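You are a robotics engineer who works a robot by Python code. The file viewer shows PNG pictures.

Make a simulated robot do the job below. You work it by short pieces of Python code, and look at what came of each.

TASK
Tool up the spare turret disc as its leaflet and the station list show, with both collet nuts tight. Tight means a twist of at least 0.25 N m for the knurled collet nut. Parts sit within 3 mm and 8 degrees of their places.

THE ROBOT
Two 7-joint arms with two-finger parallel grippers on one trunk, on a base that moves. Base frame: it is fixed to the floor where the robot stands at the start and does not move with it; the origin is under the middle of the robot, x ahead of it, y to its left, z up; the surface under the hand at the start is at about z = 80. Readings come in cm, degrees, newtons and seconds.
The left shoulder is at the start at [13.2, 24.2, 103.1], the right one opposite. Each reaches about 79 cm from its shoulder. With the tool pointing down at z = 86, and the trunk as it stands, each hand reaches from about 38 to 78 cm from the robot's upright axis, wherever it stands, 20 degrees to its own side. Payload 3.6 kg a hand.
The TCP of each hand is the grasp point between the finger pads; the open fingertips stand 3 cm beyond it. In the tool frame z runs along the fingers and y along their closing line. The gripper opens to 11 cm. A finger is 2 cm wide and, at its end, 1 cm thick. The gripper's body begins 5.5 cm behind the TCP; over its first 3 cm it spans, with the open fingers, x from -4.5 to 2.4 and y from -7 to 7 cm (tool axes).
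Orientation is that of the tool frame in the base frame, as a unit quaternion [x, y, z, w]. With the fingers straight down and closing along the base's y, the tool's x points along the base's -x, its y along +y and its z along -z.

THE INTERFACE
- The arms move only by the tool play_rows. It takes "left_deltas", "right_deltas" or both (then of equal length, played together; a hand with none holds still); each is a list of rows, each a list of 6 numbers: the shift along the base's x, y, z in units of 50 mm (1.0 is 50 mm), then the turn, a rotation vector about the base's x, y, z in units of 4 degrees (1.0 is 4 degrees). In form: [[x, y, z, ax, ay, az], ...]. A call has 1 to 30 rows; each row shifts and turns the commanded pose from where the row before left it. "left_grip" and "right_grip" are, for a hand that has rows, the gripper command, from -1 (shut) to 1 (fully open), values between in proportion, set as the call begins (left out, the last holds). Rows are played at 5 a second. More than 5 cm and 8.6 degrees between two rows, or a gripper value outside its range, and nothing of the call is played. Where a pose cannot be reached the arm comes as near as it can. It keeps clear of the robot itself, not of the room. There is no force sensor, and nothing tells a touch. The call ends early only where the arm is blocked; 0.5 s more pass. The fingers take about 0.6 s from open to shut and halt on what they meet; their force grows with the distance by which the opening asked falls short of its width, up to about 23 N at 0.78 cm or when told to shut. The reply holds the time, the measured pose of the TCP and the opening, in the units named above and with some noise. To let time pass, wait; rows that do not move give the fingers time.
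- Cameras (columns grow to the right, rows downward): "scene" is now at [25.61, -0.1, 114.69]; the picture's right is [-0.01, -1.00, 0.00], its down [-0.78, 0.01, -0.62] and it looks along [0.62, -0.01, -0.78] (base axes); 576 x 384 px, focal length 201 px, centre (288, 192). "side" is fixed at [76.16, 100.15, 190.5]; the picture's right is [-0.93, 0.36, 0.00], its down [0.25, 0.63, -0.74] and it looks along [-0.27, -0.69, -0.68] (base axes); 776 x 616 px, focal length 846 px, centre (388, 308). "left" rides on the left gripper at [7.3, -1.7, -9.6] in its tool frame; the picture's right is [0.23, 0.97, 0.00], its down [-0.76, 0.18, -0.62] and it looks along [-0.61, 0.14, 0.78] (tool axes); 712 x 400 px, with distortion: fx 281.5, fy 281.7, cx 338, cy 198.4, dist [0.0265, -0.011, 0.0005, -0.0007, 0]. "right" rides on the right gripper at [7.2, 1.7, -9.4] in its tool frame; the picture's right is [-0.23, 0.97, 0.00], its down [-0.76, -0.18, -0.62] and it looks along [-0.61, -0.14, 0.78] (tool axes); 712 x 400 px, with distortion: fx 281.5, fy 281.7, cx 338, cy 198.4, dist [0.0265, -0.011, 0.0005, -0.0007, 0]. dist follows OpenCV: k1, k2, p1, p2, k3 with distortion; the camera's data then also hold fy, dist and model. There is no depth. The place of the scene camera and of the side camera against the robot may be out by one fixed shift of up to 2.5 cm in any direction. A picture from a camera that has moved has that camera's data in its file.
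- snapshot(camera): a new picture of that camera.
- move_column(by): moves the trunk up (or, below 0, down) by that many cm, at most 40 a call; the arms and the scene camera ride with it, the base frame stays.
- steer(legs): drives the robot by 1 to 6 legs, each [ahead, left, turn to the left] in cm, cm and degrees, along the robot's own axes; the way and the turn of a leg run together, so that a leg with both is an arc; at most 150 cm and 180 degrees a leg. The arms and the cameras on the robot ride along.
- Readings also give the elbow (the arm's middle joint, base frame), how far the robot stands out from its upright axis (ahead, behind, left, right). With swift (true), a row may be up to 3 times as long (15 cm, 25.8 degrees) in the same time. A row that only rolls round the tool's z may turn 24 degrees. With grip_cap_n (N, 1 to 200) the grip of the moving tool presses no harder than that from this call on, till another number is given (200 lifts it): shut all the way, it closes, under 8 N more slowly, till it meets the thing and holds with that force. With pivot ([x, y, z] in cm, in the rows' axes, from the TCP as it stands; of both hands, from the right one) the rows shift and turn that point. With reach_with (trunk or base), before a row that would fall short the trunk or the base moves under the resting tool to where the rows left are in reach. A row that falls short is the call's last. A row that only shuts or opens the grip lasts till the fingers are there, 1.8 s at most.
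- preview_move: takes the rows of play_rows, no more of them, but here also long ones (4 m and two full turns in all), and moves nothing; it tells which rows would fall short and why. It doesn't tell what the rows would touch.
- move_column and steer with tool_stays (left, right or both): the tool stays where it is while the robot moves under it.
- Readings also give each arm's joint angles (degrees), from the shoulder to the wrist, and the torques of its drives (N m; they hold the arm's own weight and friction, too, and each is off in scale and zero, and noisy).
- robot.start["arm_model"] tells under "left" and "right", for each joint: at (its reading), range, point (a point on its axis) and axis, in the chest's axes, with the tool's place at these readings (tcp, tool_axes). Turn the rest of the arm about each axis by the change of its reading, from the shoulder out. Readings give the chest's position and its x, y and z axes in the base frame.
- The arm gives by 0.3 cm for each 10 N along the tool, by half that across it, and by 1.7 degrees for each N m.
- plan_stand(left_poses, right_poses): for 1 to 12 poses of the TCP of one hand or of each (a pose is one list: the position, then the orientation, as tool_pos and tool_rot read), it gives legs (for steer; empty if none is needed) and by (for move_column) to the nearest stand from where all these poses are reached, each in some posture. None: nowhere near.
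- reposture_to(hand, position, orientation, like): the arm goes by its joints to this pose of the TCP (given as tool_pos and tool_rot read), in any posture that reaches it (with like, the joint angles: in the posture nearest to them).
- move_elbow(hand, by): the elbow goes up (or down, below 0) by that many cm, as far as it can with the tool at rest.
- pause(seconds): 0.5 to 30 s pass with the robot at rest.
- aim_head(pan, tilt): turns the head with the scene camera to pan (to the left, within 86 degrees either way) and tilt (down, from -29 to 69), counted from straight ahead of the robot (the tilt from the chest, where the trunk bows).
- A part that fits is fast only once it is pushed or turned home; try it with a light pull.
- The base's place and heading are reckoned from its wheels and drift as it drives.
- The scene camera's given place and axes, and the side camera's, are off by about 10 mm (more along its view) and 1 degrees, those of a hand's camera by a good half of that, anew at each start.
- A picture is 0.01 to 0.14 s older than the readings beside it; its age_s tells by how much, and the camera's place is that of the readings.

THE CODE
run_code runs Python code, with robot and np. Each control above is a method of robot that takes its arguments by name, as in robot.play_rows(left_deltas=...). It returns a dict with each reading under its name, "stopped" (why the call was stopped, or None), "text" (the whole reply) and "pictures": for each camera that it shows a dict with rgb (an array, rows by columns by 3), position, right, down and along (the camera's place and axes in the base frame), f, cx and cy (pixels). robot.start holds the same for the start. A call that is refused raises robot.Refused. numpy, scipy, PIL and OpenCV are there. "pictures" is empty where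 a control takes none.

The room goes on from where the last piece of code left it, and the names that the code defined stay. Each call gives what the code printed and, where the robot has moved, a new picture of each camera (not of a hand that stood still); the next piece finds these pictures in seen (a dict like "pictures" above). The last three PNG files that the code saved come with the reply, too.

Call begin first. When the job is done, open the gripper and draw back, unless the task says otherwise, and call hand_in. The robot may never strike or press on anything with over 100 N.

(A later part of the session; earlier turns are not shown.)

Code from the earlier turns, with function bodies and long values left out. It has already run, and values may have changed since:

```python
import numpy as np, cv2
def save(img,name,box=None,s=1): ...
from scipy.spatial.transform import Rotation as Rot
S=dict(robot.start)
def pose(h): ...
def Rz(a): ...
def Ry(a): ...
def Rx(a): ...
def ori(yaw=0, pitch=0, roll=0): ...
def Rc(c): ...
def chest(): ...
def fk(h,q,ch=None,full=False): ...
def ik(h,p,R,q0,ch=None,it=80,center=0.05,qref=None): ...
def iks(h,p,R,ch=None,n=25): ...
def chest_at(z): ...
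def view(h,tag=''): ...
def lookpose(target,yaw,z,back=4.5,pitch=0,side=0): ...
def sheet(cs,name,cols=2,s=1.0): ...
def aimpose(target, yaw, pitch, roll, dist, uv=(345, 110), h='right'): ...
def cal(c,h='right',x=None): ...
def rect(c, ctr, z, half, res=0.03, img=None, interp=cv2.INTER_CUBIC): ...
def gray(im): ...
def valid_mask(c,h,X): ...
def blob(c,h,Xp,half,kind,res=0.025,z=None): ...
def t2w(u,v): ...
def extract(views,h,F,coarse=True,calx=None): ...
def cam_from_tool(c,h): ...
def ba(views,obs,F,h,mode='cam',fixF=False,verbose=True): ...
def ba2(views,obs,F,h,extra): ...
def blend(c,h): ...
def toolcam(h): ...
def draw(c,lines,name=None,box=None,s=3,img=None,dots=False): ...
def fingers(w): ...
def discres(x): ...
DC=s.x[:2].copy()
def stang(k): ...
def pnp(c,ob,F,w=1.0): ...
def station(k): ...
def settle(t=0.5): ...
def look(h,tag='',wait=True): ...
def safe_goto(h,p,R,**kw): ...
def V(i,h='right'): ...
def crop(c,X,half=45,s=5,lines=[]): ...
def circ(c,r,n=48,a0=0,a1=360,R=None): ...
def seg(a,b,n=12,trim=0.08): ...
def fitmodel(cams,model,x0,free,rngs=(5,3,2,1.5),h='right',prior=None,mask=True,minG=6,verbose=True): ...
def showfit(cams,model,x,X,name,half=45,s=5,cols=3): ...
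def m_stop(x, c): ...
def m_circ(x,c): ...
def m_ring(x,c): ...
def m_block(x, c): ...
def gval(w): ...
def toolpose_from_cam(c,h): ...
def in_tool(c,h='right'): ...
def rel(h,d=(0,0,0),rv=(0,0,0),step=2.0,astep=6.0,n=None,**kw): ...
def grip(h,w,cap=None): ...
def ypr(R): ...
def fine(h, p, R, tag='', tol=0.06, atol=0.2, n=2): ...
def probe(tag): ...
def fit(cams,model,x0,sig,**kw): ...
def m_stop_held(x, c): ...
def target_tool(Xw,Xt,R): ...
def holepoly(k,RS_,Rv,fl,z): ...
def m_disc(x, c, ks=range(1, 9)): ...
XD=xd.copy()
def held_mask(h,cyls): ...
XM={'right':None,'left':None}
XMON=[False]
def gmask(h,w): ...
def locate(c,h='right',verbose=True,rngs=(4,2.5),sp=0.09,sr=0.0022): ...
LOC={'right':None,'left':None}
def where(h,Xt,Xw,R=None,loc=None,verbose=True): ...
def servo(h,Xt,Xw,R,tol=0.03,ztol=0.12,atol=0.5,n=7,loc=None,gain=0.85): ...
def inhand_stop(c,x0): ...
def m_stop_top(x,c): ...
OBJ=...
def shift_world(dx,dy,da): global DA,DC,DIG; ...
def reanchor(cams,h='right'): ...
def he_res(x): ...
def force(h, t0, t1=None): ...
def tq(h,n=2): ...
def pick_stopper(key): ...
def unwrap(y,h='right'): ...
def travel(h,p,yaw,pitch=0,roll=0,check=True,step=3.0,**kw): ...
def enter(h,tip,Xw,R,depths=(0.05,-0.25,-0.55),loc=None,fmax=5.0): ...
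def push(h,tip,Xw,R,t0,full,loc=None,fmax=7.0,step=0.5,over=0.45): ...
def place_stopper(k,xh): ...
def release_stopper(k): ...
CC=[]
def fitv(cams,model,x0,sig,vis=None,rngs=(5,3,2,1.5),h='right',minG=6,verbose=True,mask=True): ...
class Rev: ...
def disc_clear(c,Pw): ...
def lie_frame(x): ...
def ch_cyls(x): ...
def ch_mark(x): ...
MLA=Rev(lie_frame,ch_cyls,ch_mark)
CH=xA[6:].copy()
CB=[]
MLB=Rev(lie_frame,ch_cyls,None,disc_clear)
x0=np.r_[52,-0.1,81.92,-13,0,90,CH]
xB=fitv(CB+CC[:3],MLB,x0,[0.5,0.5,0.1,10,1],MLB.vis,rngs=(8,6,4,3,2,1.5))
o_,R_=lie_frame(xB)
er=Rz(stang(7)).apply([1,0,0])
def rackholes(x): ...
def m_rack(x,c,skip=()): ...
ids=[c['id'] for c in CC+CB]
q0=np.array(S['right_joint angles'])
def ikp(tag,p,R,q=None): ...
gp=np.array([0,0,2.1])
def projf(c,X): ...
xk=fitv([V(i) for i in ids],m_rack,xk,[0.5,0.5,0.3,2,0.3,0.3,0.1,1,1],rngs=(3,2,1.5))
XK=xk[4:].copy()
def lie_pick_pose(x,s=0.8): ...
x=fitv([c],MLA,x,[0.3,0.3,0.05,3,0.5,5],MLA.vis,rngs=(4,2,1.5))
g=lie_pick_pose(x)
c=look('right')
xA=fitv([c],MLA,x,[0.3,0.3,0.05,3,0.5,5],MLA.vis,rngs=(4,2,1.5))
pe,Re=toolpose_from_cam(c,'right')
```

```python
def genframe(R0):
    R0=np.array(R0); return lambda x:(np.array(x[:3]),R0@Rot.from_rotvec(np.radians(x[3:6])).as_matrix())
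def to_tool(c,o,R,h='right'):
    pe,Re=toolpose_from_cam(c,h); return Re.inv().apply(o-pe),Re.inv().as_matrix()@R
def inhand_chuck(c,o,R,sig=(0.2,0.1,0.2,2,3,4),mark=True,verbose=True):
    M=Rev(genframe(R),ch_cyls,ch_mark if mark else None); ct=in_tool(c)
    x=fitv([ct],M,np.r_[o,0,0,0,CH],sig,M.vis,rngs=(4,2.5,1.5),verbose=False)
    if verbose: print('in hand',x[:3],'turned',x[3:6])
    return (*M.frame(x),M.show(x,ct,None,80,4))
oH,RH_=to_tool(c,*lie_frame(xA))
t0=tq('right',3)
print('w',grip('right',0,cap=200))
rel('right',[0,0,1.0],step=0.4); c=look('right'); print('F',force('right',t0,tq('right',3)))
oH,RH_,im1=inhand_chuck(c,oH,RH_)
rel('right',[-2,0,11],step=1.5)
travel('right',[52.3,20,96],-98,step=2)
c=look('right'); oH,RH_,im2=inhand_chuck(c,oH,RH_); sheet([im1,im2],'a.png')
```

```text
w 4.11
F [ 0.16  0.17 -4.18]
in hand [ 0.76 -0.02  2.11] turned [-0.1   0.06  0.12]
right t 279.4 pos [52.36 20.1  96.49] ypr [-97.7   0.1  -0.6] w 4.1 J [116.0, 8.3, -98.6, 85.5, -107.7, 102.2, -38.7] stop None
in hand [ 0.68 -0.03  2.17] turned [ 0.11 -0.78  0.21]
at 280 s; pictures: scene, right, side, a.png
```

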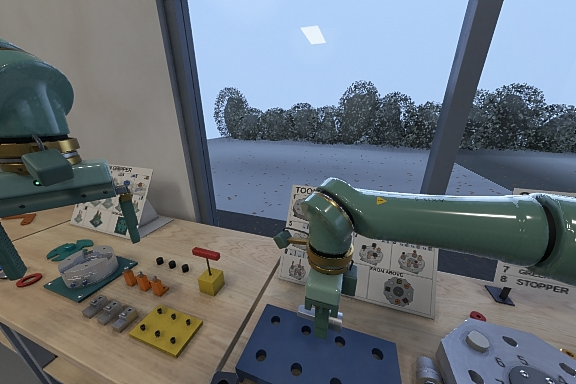

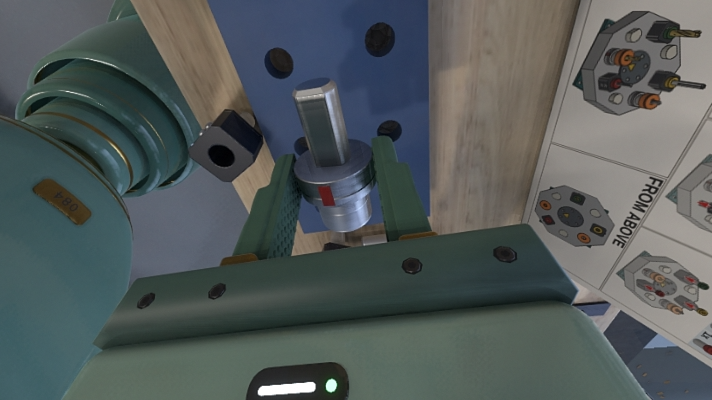

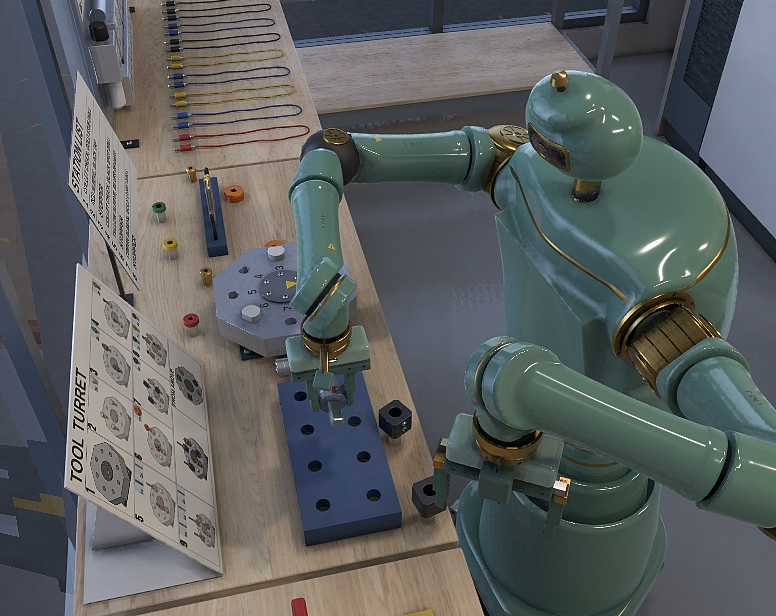

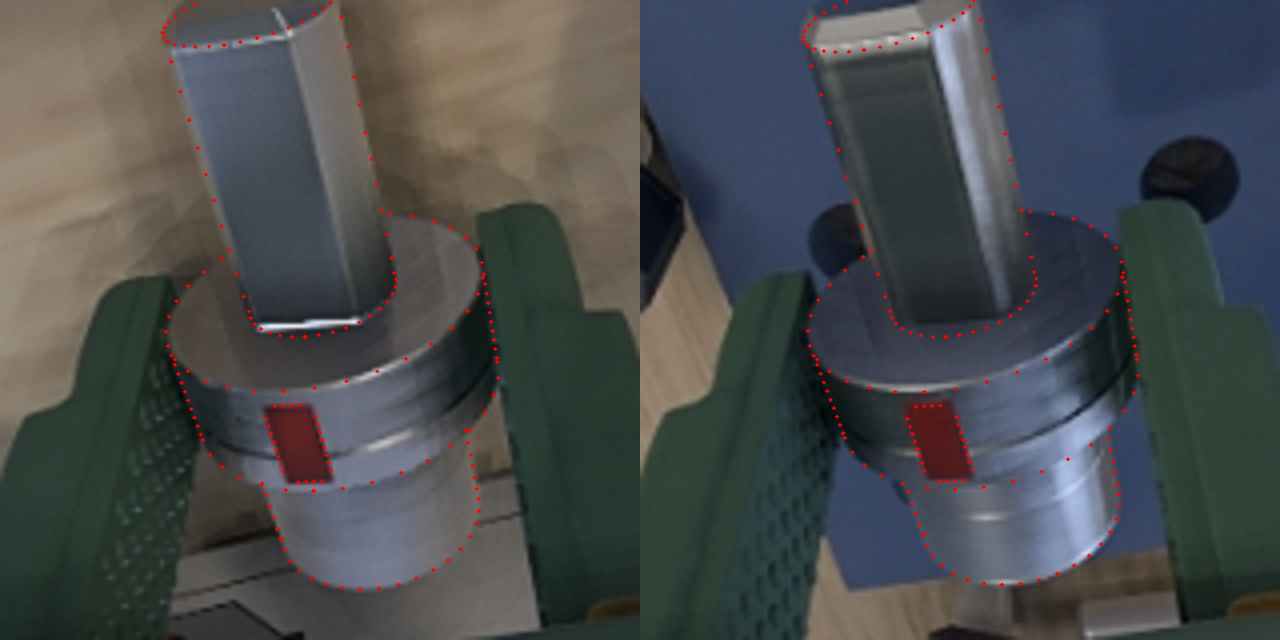

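```python
def loc_rack(c,h='right',verbose=True,skip=()):
    L=m_rack(np.r_[OBJ['rack'],XK],None,skip); o=np.array(c['position'])
    def model(x,c_):
        R=Rot.from_rotvec(x[3:6]).as_matrix(); return [(l-o)@R.T+o+x[:3] for l in L]
    XMON[0]=True
    try: x=fitv([c],model,np.zeros(6),[0.06,0.06,0.06,0.0012,0.0012,0.0012],rngs=(4,2.5,1.5),h=h,verbose=verbose)
    finally: XMON[0]=False
    R=Rot.from_rotvec(x[3:6]).as_matrix(); d=dict(c); d['position']=o-R.T@x[:3]; d['right'],d['down'],d['along']=(R.T@Rc(c)).T
    return d
def lower_until(h,maxd,step=0.15,fmax=2.5,t0=None):
    t0=tq(h,3) if t0 is None else t0; d=0
    while d<maxd-1e-6:
        rel(h,[0,0,-step]); d+=step; settle(); F=force(h,t0,tq(h,2)); print('   ',round(d,2),'z',S[h+'_tool_pos'][2],'F',np.round(F,1))
        if F[2]>fmax: return True
    return False
def lay_on_rack():
    c=fine('right',[52.3,20,90],ori(-98),n=1)
    pe,Re=toolpose_from_cam(c,'right'); rel('right',[0,0,84.1+2.06+oH[2]+0.4-pe[2]],step=0.5); settle()
    ok=lower_until('right',0.9,fmax=3.0); print(ok)
    return ok
lay_on_rack()
print(grip('right',4.9,cap=10))
c=look('right'); o2,R2,im1=inhand_chuck(c,oH,RH_,sig=(0.3,0.3,0.3,3,3,15))
settle(1.5); c=look('right'); o2,R2,im2=inhand_chuck(c,o2,R2,sig=(0.3,0.3,0.3,3,3,15)); sheet([im1,im2],'a.png')
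```

```text
fine [52.14 19.81 89.88] [-98.12  -0.01   0.16] err [0.16 0.19 0.12] [0.01 0.16 0.12]
    0.15 z 88.37 F [ 0.  -0.   0.3]
    0.3 z 88.17 F [0.9 0.9 0.7]
    0.45 z 88.34 F [ 1.  -1.   6.4]
True
4.88
in hand [ 0.63 -0.02  2.03] turned [0.01 1.27 0.32]
in hand [ 0.62 -0.02  2.03] turned [ 0.    0.06 -0.02]
at 293 s; pictures: scene, right, side, a.png
```

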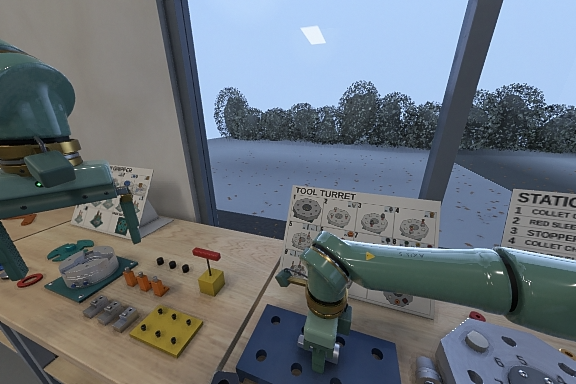

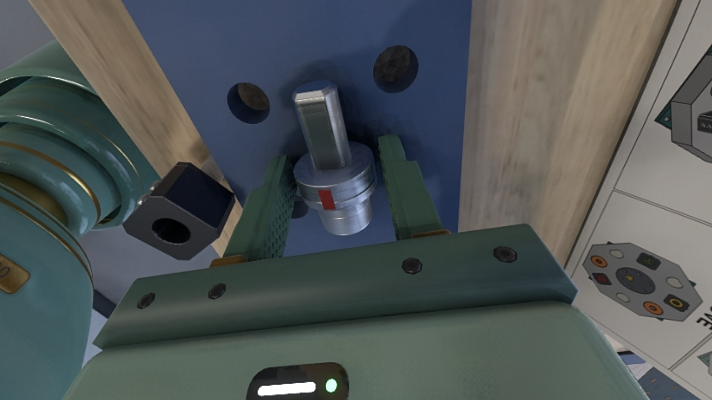

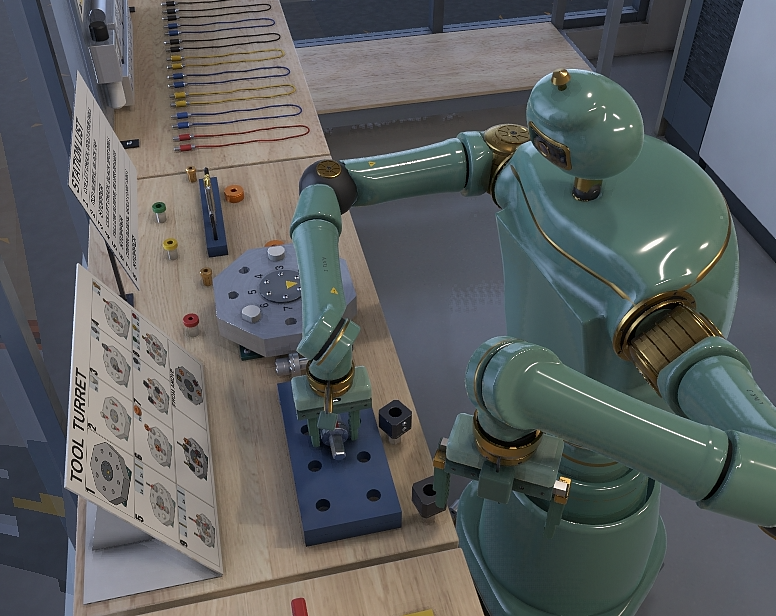

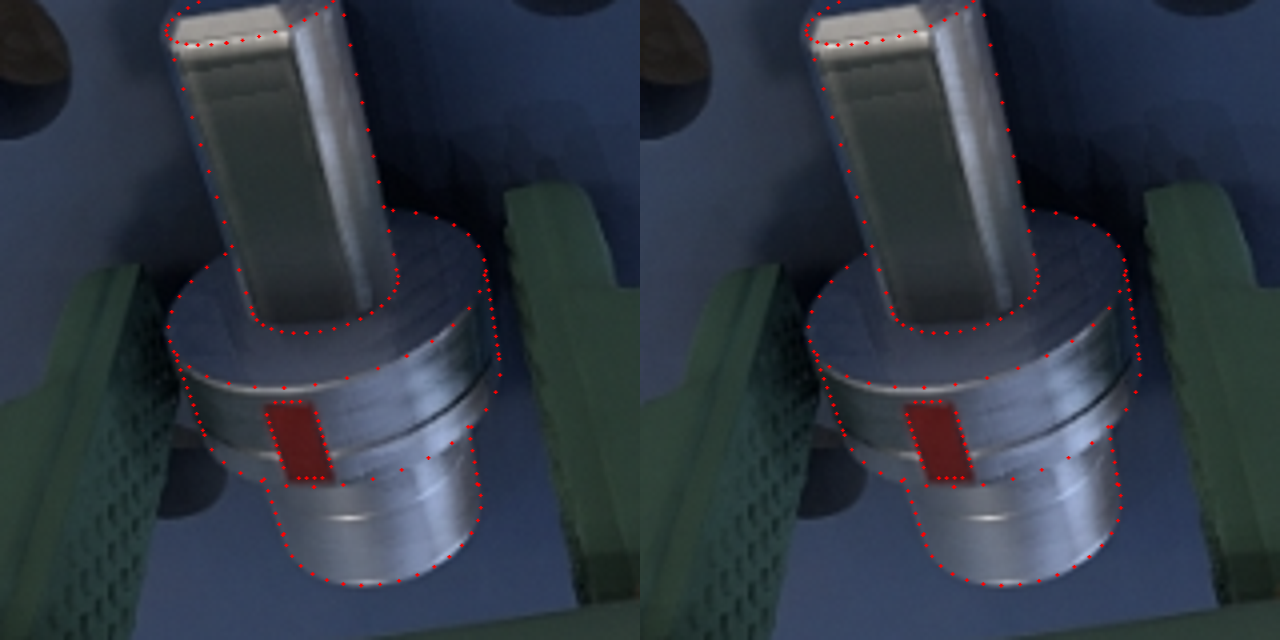

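```python
def world_lie(c,o,R):
    pe,Re=toolpose_from_cam(c,'right'); ow=pe+Re.apply(o); Rw=Re.as_matrix()@R; u=Rw[:,2]
    yaw=np.degrees(np.arctan2(u[1],u[0])); Rl=(Rz(yaw)*Ry(90)).as_matrix().T@Rw
    return np.r_[ow,yaw,0,(np.degrees(np.arctan2(Rl[1,0],Rl[0,0]))-180+180)%360-180,CH]
GP=np.array([0,0,2.2])
def tilt_regrip(xw,M):
    grip('right',5.6); rel('right',[0,0,1.5],step=1)
    for pitch in(-25,-50):
        R=ori(xw[3],pitch)
        if not travel('right',target_tool(lie_pick_pose(xw,1.4)+[0,0,1.6],GP,R),xw[3],pitch,step=1.0): return
        c=look('right'); xw=fitv([c],M,xw,[0.3,0.3,0.05,3,0.2,5],M.vis,rngs=(4,2,1.5))
    R=ori(xw[3],-50)
    for dz in(0.7,0):
        pe,Re=toolpose_from_cam(c,'right'); rel('right',target_tool(lie_pick_pose(xw,1.4)+[0,0,dz],GP,R)-pe,np.degrees((R*Re.inv()).as_rotvec()) if dz else (0,0,0),step=0.5)
        c=look('right'); xw=fitv([c],M,xw,[0.3,0.3,0.05,3,0.2,5],M.vis,rngs=(4,2,1.5))
    pe,Re=toolpose_from_cam(c,'right'); print('grip point in tool',Re.inv().apply(lie_pick_pose(xw,1.4)-pe),ypr(Re))
    save(M.show(xw,c,None,90,4),'a.png')
    return xw,c
xw=world_lie(c,o2,R2); print(xw[:6])
xw,c=tilt_regrip(xw,MLA)
```

```text
[ 52.31  20.57  85.93 -98.54   0.    11.86]
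right t 296.5 pos [52.08 18.32 89.68] ypr [-98.6 -25.2   0.2] w 5.59 J [95.8, 26.8, -89.0, 102.6, -115.3, 75.7, -27.4] stop None
fit [52.36, 20.558, 85.968, -98.526, 1.322, 12.029, 3.612, 0.971, 1.545, 2.08, 3.915, 1.505, 0.307, 0.193, 1.375] n [179] mad 0.202
right t 298.4 pos [51.95 17.48 88.99] ypr [-98.3 -49.7   0.5] w 5.59 J [78.5, 38.3, -77.9, 108.4, -107.9, 52.0, -33.4] stop None
fit [52.405, 20.716, 86.083, -98.699, 0.735, 11.792, 3.612, 0.971, 1.545, 2.08, 3.915, 1.505, 0.307, 0.193, 1.375] n [170] mad 0.204
fit [52.293, 20.688, 86.09, -98.562, 0.508, 11.47, 3.612, 0.971, 1.545, 2.08, 3.915, 1.505, 0.307, 0.193, 1.375] n [169] mad 0.174
fit [52.302, 20.731, 86.033, -98.548, 0.62, 11.364, 3.612, 0.971, 1.545, 2.08, 3.915, 1.505, 0.307, 0.193, 1.375] n [171] mad 0.195
grip point in tool [-0.11 -0.07  2.22] [-98.59 -50.19  -0.03]
at 301 s; pictures: scene, right, side, a.png
```

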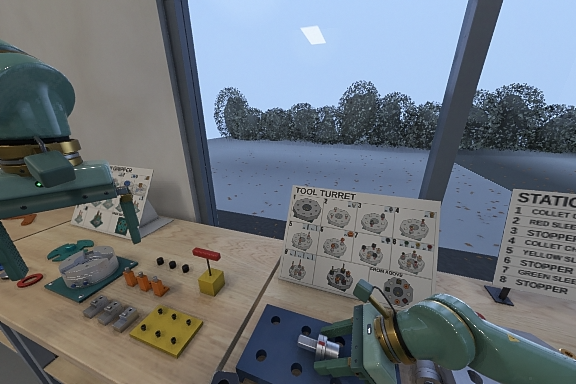

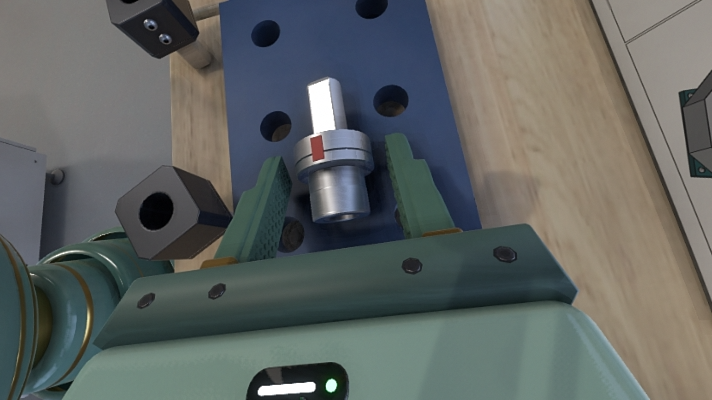

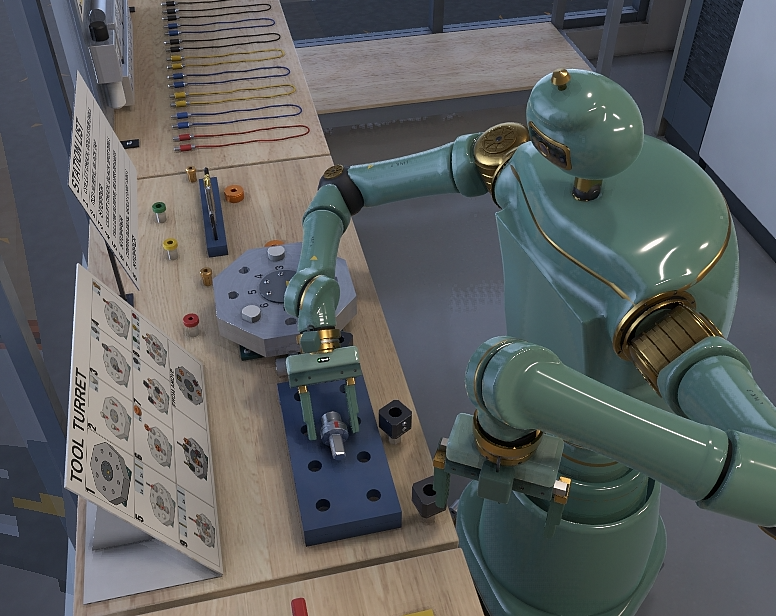

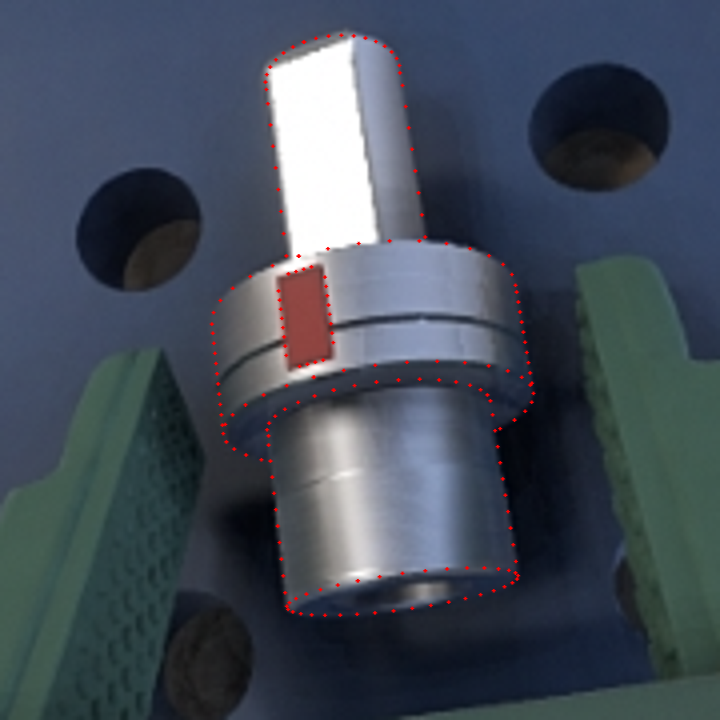

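```python
def upright_R(RH_,yaw):
    # tool orientation with the part's axis vertical, near ori(yaw,40)
    R=ori(yaw,40); u=R.apply(RH_[:,2]); ax=np.cross(u,[0,0,1.]); return Rot.from_rotvec(ax/np.linalg.norm(ax)*np.arcsin(np.linalg.norm(ax)))*R
def swing_up(xw,c,mark=True):
    xw=xw.copy(); xw[4]=0
    oH,RH_=to_tool(c,*lie_frame(xw))
    print('w',grip('right',0,cap=200))
    rel('right',[0,0,1.0],step=0.4); c=look('right'); oH,RH_,im1=inhand_chuck(c,oH,RH_,sig=(0.2,0.1,0.2,1,0.5,4),mark=mark)
    rel('right',[0,0,6],step=1.5)
    travel('right',[53,16,96],-90,0,step=2)
    R=upright_R(RH_,-65); print(ypr(R)); y_,p_,r_=ypr(R)
    hole=rackholes(np.r_[OBJ['rack'],XK])[0]
    travel('right',target_tool(hole+[0,0,4.5],oH-RH_[:,2]*3.7,R),y_,p_,r_,step=2)
    c=look('right'); oH,RH_,im2=inhand_chuck(c,oH,RH_,sig=(0.2,0.1,0.2,1,1,4),mark=mark); sheet([im1,im2],'a.png')
    return oH,RH_
oH,RH_=swing_up(xw,c)
```

```text
w 4.11
in hand [ 0.73 -0.03  3.36] turned [0.23 0.72 0.43]
right t 308.2 pos [52.79 16.14 95.81] ypr [-89.8  -0.2   0.2] w 4.11 J [115.1, 15.4, -99.1, 91.1, -109.5, 100.9, -47.2] stop None
[-65.09  39.06   0.13]
right t 310.3 pos [53.93 10.17 95.36] ypr [-65.5  38.9   0.3] w 4.11 J [129.3, 0.7, -123.1, 93.5, -120.4, 111.9, -68.3] stop None
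in hand [ 0.73 -0.05  3.38] turned [ 0.17 -0.57 -0.53]
at 311 s; pictures: scene, right, side, a.png
```

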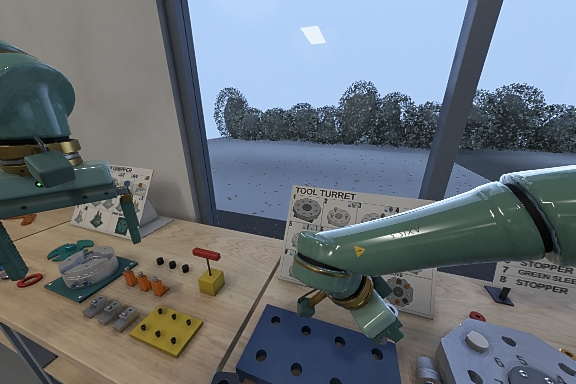

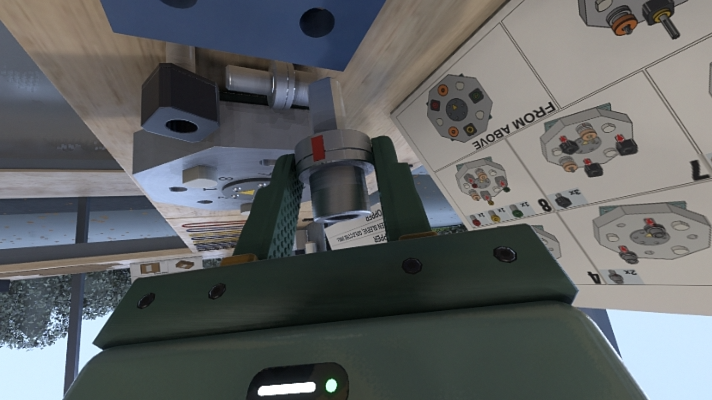

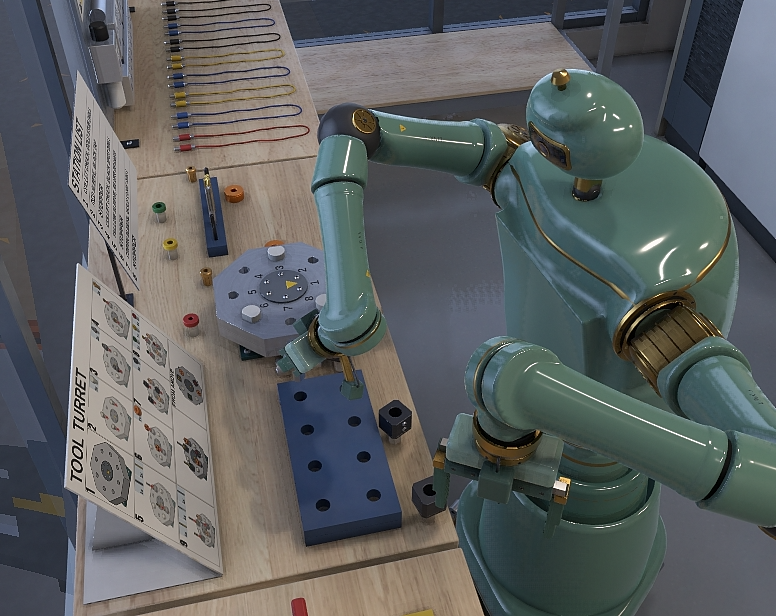

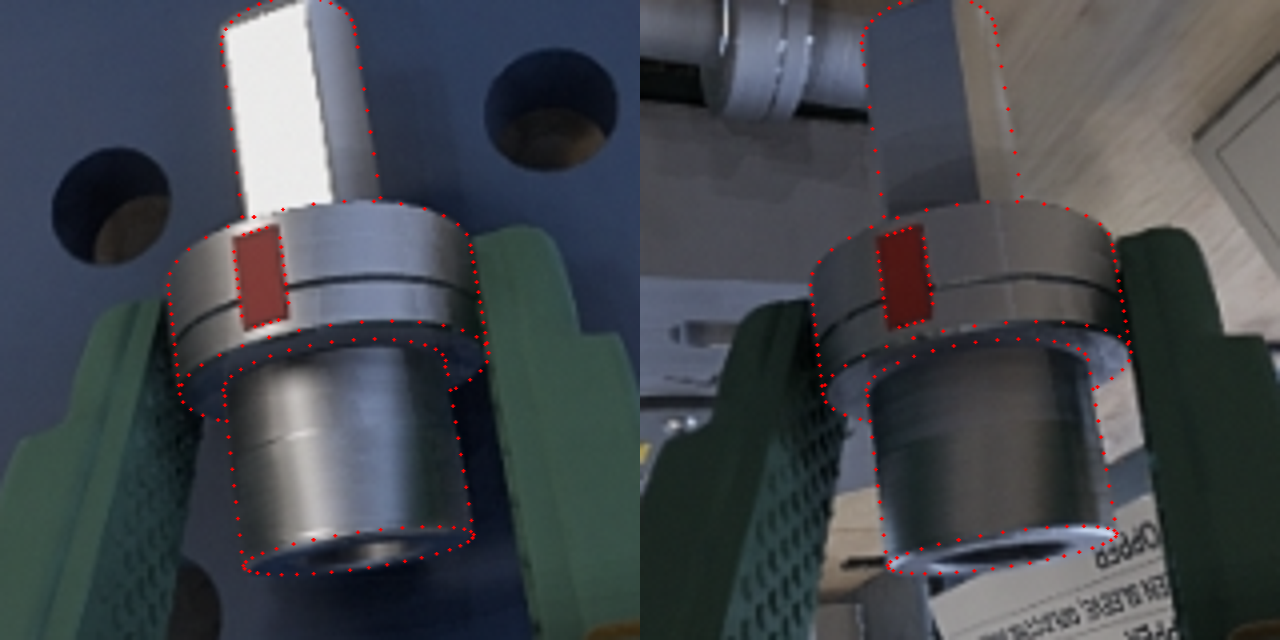

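```python
def rev_mask(h,o,R,cyls):
    m=np.zeros((400,712),np.uint8); tc=toolcam(h)
    for z0,z1,r in cyls:
        Pp=np.vstack([circ([0,0,z0],r+0.1),circ([0,0,z1],r+0.1)])@np.array(R).T+o
        cv2.fillConvexPoly(m,cv2.convexHull(np.round(projf(tc,Pp)).astype(np.int32)),255)
    return m
CHC=[(-3.8,0,0.97),(0,1.55,2.08),(1.55,3.92,1.5)]
XM['right']=rev_mask('right',oH,RH_,CHC)
hole=rackholes(np.r_[OBJ['rack'],XK])[0]; tip=oH-RH_[:,2]*3.7; R=upright_R(RH_,-65)
print('cam when seated',target_tool(hole,oH,R)+R.apply(toolcam('right')['position']))
e=servo('right',tip,hole+[0,0,1.5],R,tol=0.1,n=3,loc=loc_rack)
e=servo('right',tip,hole+[0,0,0.4],R,tol=0.04,n=4,loc=loc_rack)
c=LOC['right']; draw(c,[(L,(255,0,0)) for L in m_rack(np.r_[OBJ['rack'],XK],0)],'a.png',(100,0,500,240),3.5);
```

```text
cam when seated [50.27 22.81 90.2 ]
  need [0.102, 0.054, -2.878] rot [-0.52 -0.57  0.24] tq [17.7, 4.26, 7.79, -2.72, -0.49, 0.24, -0.02]
  need [0.06, -0.054, -0.213] rot [-0.18 -0.05 -0.23] tq [17.63, 4.28, 7.82, -2.38, -0.44, 0.32, 0.04]
  need [0.008, -0.025, 0.083] rot [-0.2  -0.03 -0.26] tq [17.76, 3.58, 7.75, -2.29, -0.47, 0.34, 0.01]
  need [0.0, -0.014, -1.015] rot [-0.17 -0.03 -0.25] tq [17.78, 3.35, 7.74, -2.6, -0.43, 0.26, 0.01]
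  need [0.041, 0.034, -0.023] rot [-0.26 -0.03 -0.31] tq [17.45, 3.57, 7.56, -2.41, -0.47, 0.33, 0.01]
  need [-0.013, -0.021, 0.008] rot [-0.22 -0.11 -0.14] tq [17.95, 2.99, 7.96, -2.53, -0.47, 0.3, 0.01]
at 317 s; pictures: scene, right, side, a.png
```

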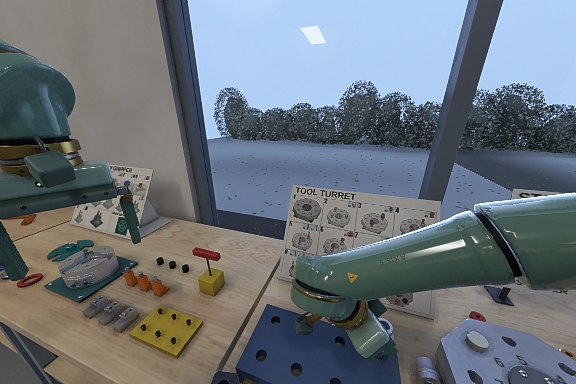

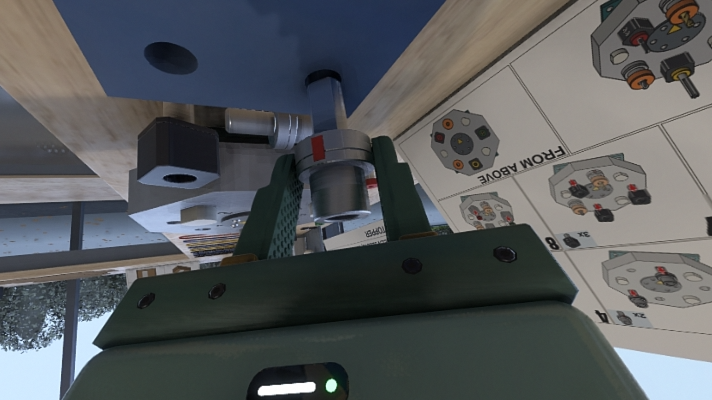

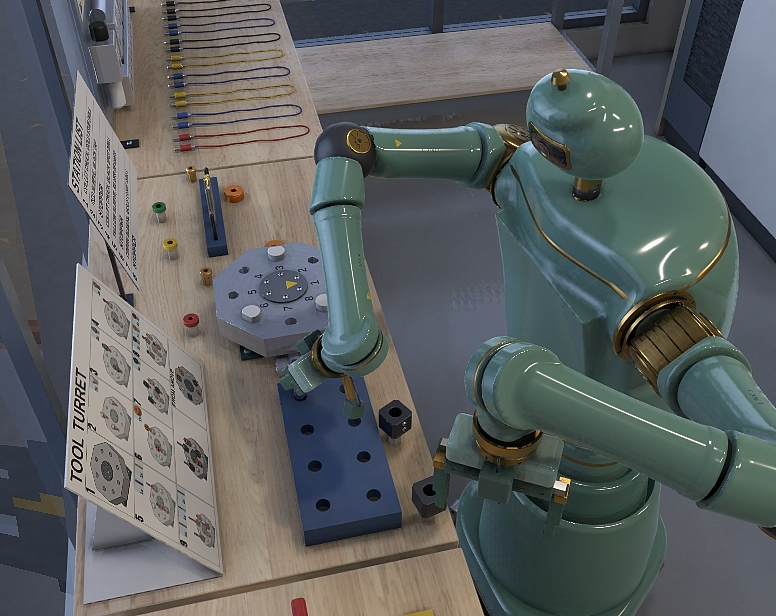

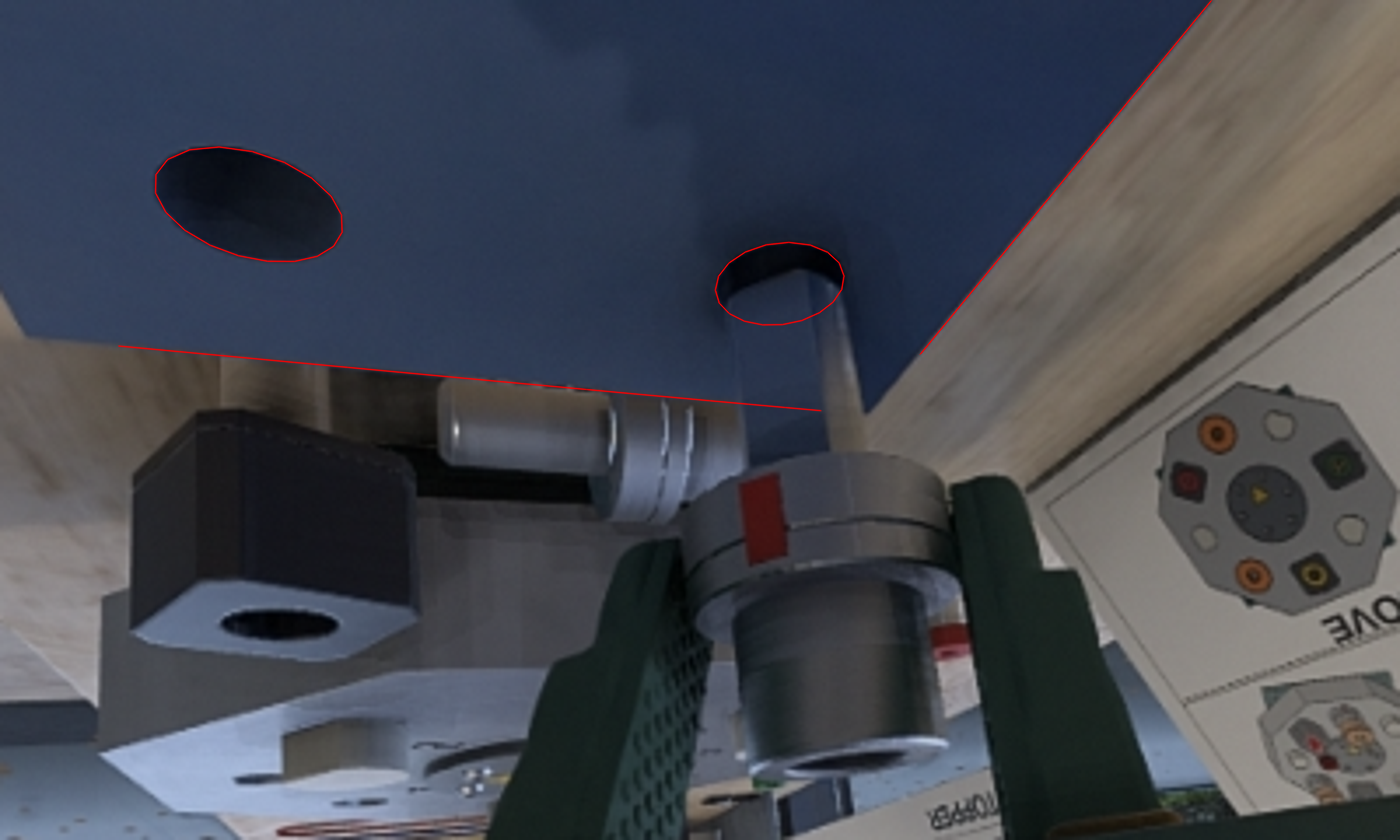

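```python
def rack_insert(tip,hole,R):
    ok,t0=enter('right',tip,hole,R,loc=loc_rack,fmax=6)
    if not ok: return False
    d,cmd=push('right',tip,hole,R,t0,3.7,loc=loc_rack,fmax=5,step=0.7,over=-0.05)
    return d>3.3
ok=rack_insert(tip,hole,R); print(ok)
if ok:
    grip('right',5.6); XM['right']=None
    c=look('right'); save(c,'a.png',(150,0,550,260),3)
    rel('right',-R.apply([0,0,3])+[0,0,2.0],step=1); rel('right',[0,0,4],step=2)
    travel('right',[53,12,96],-65,0)
```

```text
depth 0.0 lat [-0.069, 0.084] F [ 1.4  1.  -1.2] rot [-0.18 -0.07 -0.15]
  depth 0.16 lat [-0.038, 0.003] F [ 0.5  1.4 -1. ] rot [-0.2  -0.13 -0.18]
  depth 0.51 lat [0.029, 0.019] F [-0.3  0.3  0.2] rot [-0.18 -0.13 -0.25]
  cmd 1.21 depth 1.26 lat [-0.026, 0.066] F [ 0.7  0.9 -0.8] rot [-0.19 -0.05 -0.35]
  cmd 1.91 depth 1.93 lat [0.043, 0.071] F [ 1.7  0.4 -0.7] rot [-0.16 -0.04 -0.4 ]
  cmd 2.61 depth 2.7 lat [-0.043, 0.091] F [ 0.9  0.4 -0.3] rot [-0.16 -0.03 -0.38]
  cmd 3.31 depth 3.33 lat [0.062, 0.032] F [ 0.9  0.3 -0.8] rot [-0.12 -0.02 -0.28]
  cmd 3.55 depth 3.58 lat [0.061, 0.07] F [ 2.5 -0.8  0.6] rot [-0.14  0.03 -0.34]
  cmd 3.7 depth 3.69 lat [0.043, 0.025] F [ 1.1 -0.9  2.2] rot [ 0.06  0.05 -0.32]
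True
right t 336.5 pos [52.98 11.92 95.95] ypr [-65.2   0.4  -0. ] w 5.58 J [118.8, 21.5, -103.9, 95.5, -105.5, 97.6, -73.3] stop None
at 336 s; pictures: scene, right, side, a.png
```

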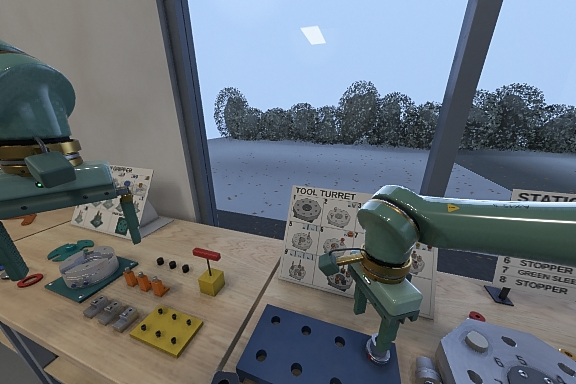

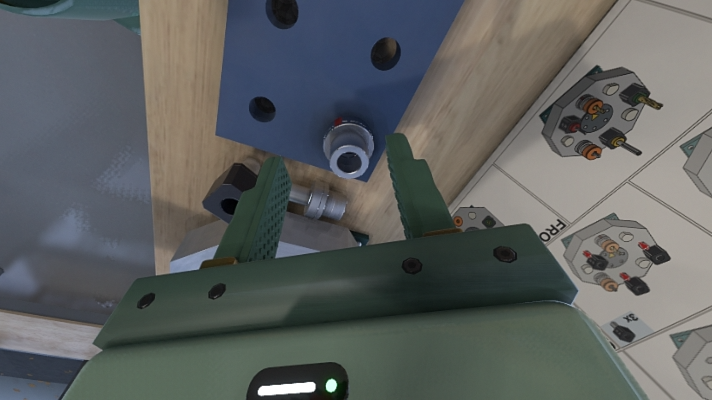

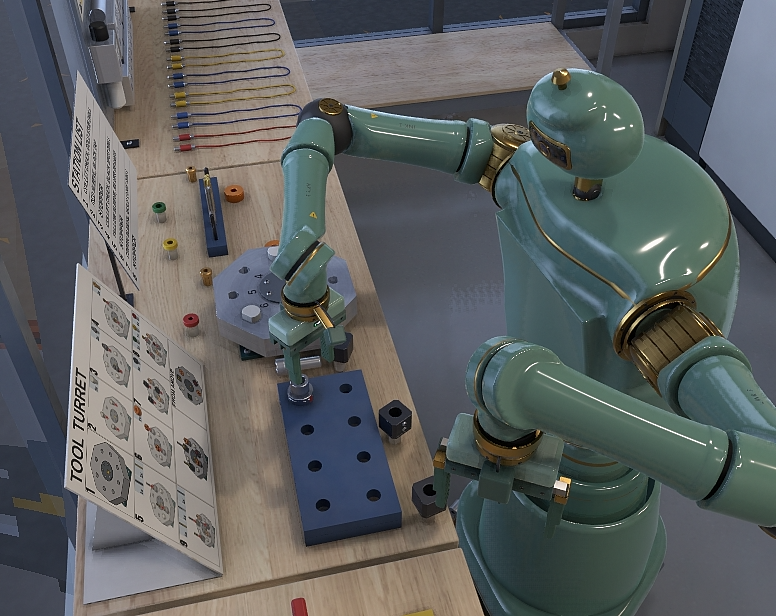

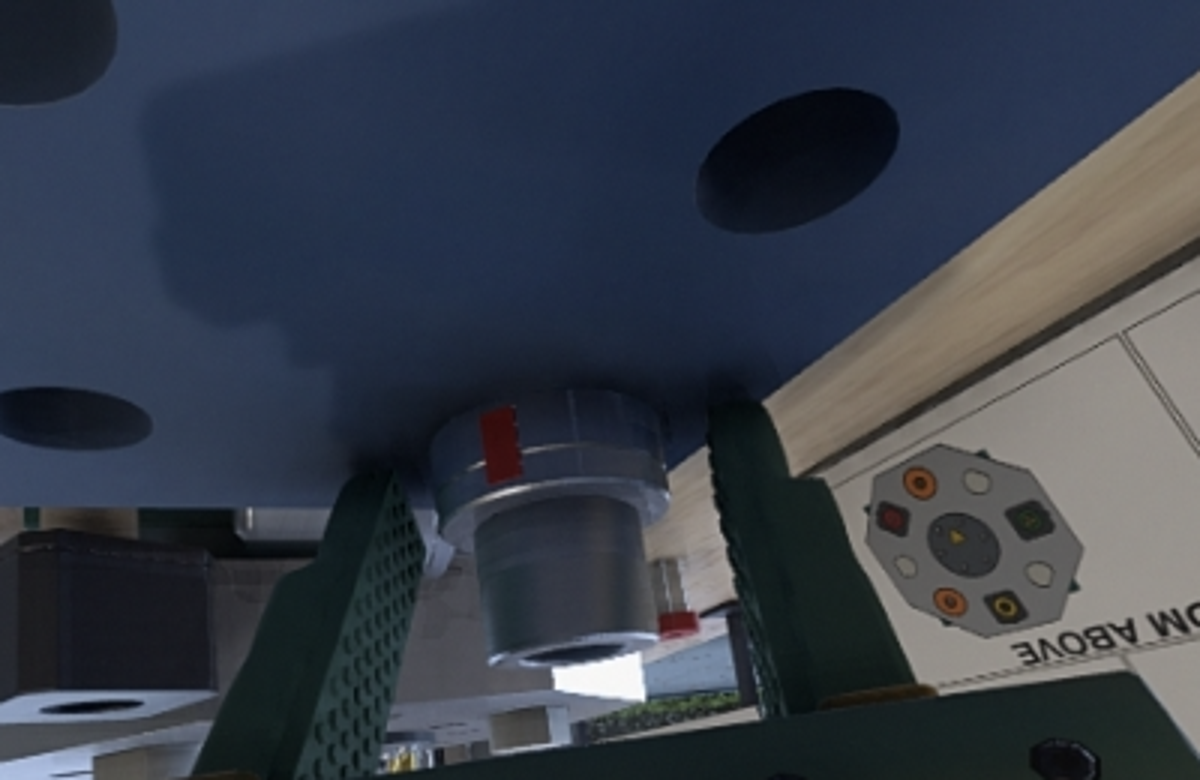

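```python
def up_frame(x): return np.array(x[:3]),(Rz(x[3])*Ry(x[4])*Rx(x[5])).as_matrix()
def ch_extra(x): return ch_mark(x)+[circ([0,0,x[10]],0.93,28)]
def ch_extra2(x): return [circ([0,0,x[10]],0.93,28)]
MUP=Rev(up_frame,lambda x:[(0,x[8],x[9]),(x[8],x[10],x[11])],ch_extra)
def find_mark(c,o):
    a=np.arange(0,360,1.0); Pp=np.array([o+[2.1*np.cos(t),2.1*np.sin(t),z] for t in np.radians(a) for z in(0.5,0.8,1.1)])
    u=projf(c,Pp).astype(np.float32); col=cv2.remap(c['rgb'],u[:,:1],u[:,1:],cv2.INTER_LINEAR)[:,0].astype(float).reshape(360,3,3).mean(1)
    red=np.clip(col[:,0]-1.5*col[:,1],0,None); e=np.array(c['position'])-o; red*= (np.cos(np.radians(a)-np.arctan2(e[1],e[0]))>0.3)
    return np.degrees(np.angle((red*np.exp(1j*np.radians(a))).sum())),red.max()
def pick_upright(hole,ang):
    x=np.r_[hole,ang,0,0,CH]
    travel('right',[hole[0],hole[1],96],ang-180,grip=gval(4.6))
    for z in(93,90.5):
        c=fine('right',[x[0],x[1],z],ori(x[3]-180),n=1); c=loc_rack(c,verbose=False,skip=(0,))
        x[3]=find_mark(c,x[:3])[0]
        x=fitv([c],MUP,x,[0.2,0.2,0.02,5],MUP.vis,rngs=(4,2,1.5))
    pe,Re=toolpose_from_cam(c,'right'); rv=np.degrees((ori(x[3]-180)*Re.inv()).as_rotvec())
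    rel('right',np.r_[x[:2],hole[2]+1.85+3]-pe,rv,step=0.6)
    c=loc_rack(look('right'),verbose=False,skip=(0,)); x=fitv([c],MUP,x,[0.2,0.2,0.02,5],MUP.vis,rngs=(3,2,1.5))
    oH,RH_=to_tool(c,*up_frame(x)); print('in tool',oH,ypr(toolpose_from_cam(c,'right')[1]))
    save(MUP.show(x,c,None,60,6),'a.png')
    return oH,RH_
oH,RH_=pick_upright(hole,126)
```

```text
right t 337.2 pos [54.63  8.72 96.27] ypr [-54.1  -0.3  -0. ] w 4.6 J [119.7, 25.4, -105.7, 94.2, -104.3, 96.9, -89.7] stop None
fine [54.52  8.94 92.79] [-53.54  -0.21  -0.03] err [ 0.04 -0.06  0.21] [-0.15 -0.15 -0.46]
fit [54.521, 8.946, 84.066, 127.234, 0.0, 0.0, 3.612, 0.971, 1.545, 2.08, 3.915, 1.505, 0.307, 0.193, 1.375] n [176] mad 0.216
fine [54.65  8.84 90.42] [-52.8    0.21  -0.01] err [-0.13  0.11  0.08] [0.17 0.12 0.04]
fit [54.495, 8.971, 84.112, 126.287, 0.0, 0.0, 3.612, 0.971, 1.545, 2.08, 3.915, 1.505, 0.307, 0.193, 1.375] n [169] mad 0.233
fit [54.495, 8.977, 84.117, 126.523, 0.0, 0.0, 3.612, 0.971, 1.545, 2.08, 3.915, 1.505, 0.307, 0.193, 1.375] n [163] mad 0.168
in tool [-0.08 -0.01  4.9 ] [-53.53   0.28   0.06]
at 342 s; pictures: scene, right, side, a.png
```

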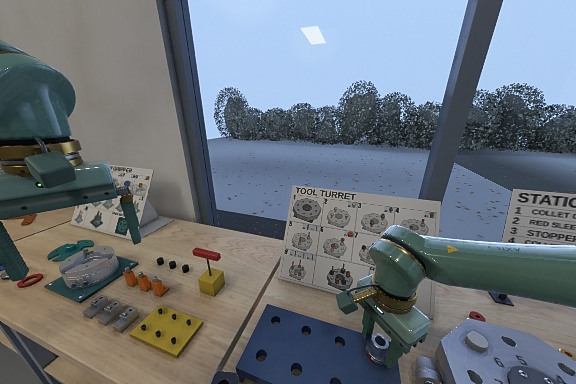

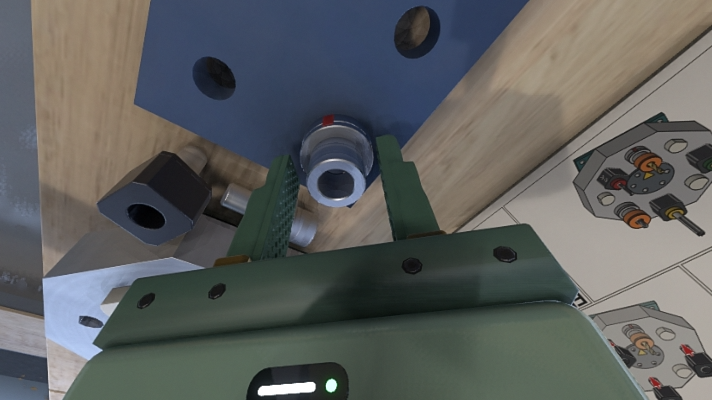

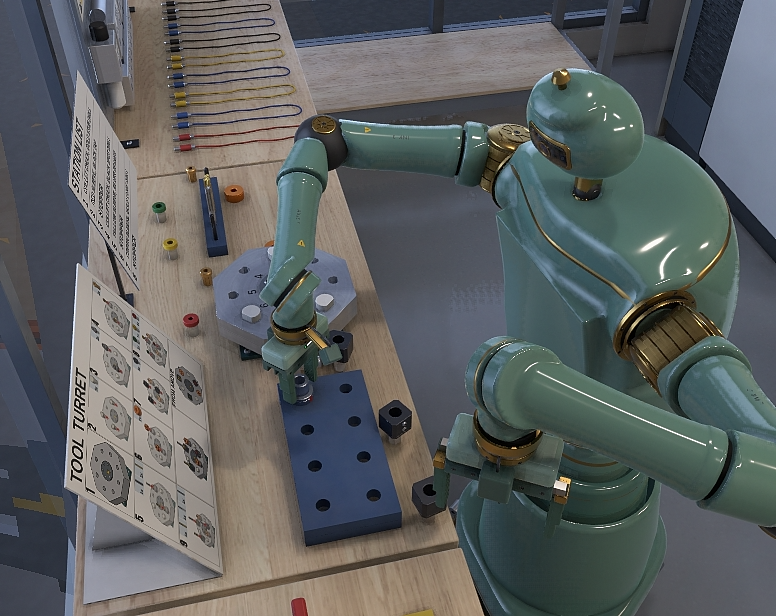

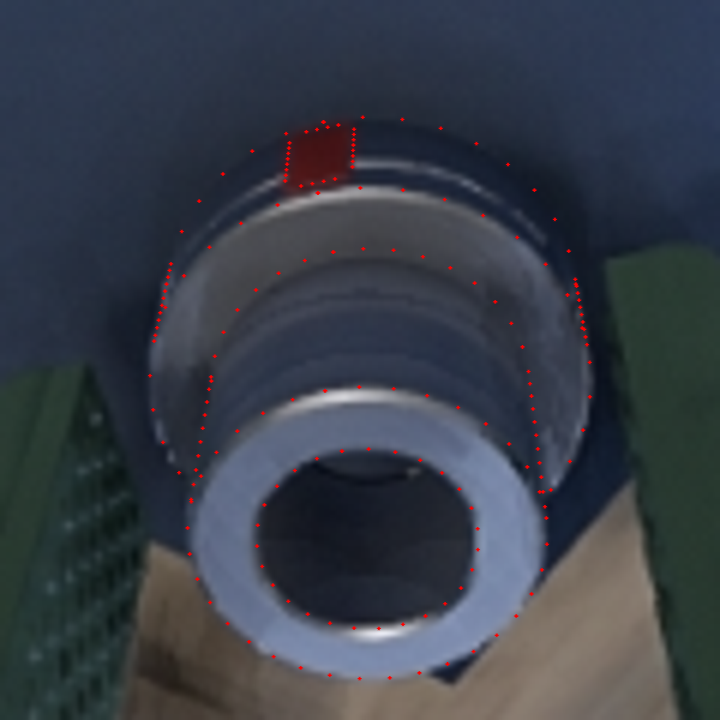

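```python
def inhand_up(c,o,R,sig=(0.1,0.1,0.05,0.15,0.25,3)):
    M=Rev(genframe(R),MUP.cyls,ch_extra); ct=in_tool(c)
    x=fitv([ct],M,np.r_[o,0,0,0,CH],sig,M.vis,rngs=(3,2,1.5),verbose=False); print('in hand',x[:3],'turned',x[3:6])
    return (*M.frame(x),M.show(x,ct,None,60,6))
def over_station(k,oH,RH_,L,cyls,zt=99.5):
    R=Rot.from_matrix(Rz(stang(k)).as_matrix()@RH_.T); tip=oH-RH_[:,2]*L; y_,p_,r_=ypr(R)
    XM['right']=rev_mask('right',oH,RH_,cyls)
    pp=target_tool(station(k),tip,R); z0=pp[2]; pp[2]=zt
    p0=pose('right')[0]; rel('right',[0,0,zt-p0[2]])
    if not travel('right',pp,y_,p_,r_,step=2.5): return None
    e,_=where('right',tip,station(k)+[0,0,1.2],R); rel('right',e,step=1.0)
    servo('right',tip,station(k)+[0,0,0.4],R,atol=0.35,tol=0.04,n=6)
    return tip,R
print('w',grip('right',0,cap=200))
c=look('right'); oH,RH_,im1=inhand_up(c,oH,RH_)
rel('right',[0,0,1.5],step=0.5); rel('right',[0,0,4],step=1)
c=look('right'); oH,RH_,im2=inhand_up(c,oH,RH_); sheet([im1,im2],'a.png')
tip,R=over_station(4,oH,RH_,3.75,CHC,zt=100)
sheet([crop(LOC['right'],station(4)+[0,0,2],60,6,[(L,(255,0,0)) for L in m_disc(XD,None,[4])])],'b.png',1)
```

```text
w 2.96
in hand [-0.1  -0.04  4.89] turned [-0.06 -0.28  0.29]
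in hand [-0.07 -0.02  4.87] turned [-0.03 -0.32  0.17]
right t 353.6 pos [ 56.17 -21.96 100.22] ypr [127.    1.    0.3] w 2.96 J [122.7, 60.6, -103.9, 85.2, -118.9, 116.7, 37.9] stop None
  need [0.148, 0.133, -2.943] rot [ 0.28 -0.37 -0.61] tq [15.77, -5.35, 11.68, -0.93, -0.02, -0.07, 0.02]
  need [-0.003, 0.007, -0.794] rot [ 0.33 -0.33 -0.64] tq [16.14, -4.45, 11.55, -0.8, -0.02, -0.03, 0.02]
  need [0.001, 0.003, 0.019] rot [0.13 0.07 0.38] tq [15.85, -3.55, 11.56, -1.03, -0.03, 0.01, 0.0]
  need [0.054, -0.112, 0.01] rot [-0.28 -0.05 -0.13] tq [15.64, -3.41, 11.49, -0.68, -0.05, -0.04, 0.04]
  need [0.066, 0.037, 0.1] rot [-0.37 -0.01 -0.1 ] tq [15.97, -3.38, 11.66, -0.93, -0.03, 0.0, 0.0]
  need [-0.043, -0.03, -0.063] rot [ 0.14 -0.1  -0.16] tq [15.69, -3.77, 11.76, -0.7, -0.05, -0.03, 0.02]
  need [-0.036, -0.029, -0.063] rot [ 0.16 -0.08 -0.14] tq [15.95, -3.58, 11.72, -0.68, -0.01, -0.02, -0.01]
  need [-0.009, 0.009, -0.083] rot [ 0.15 -0.05 -0.13] tq [15.61, -3.58, 11.74, -0.81, -0.03, -0.01, -0.02]
at 361 s; pictures: scene, right, side, a.png, b.png
```

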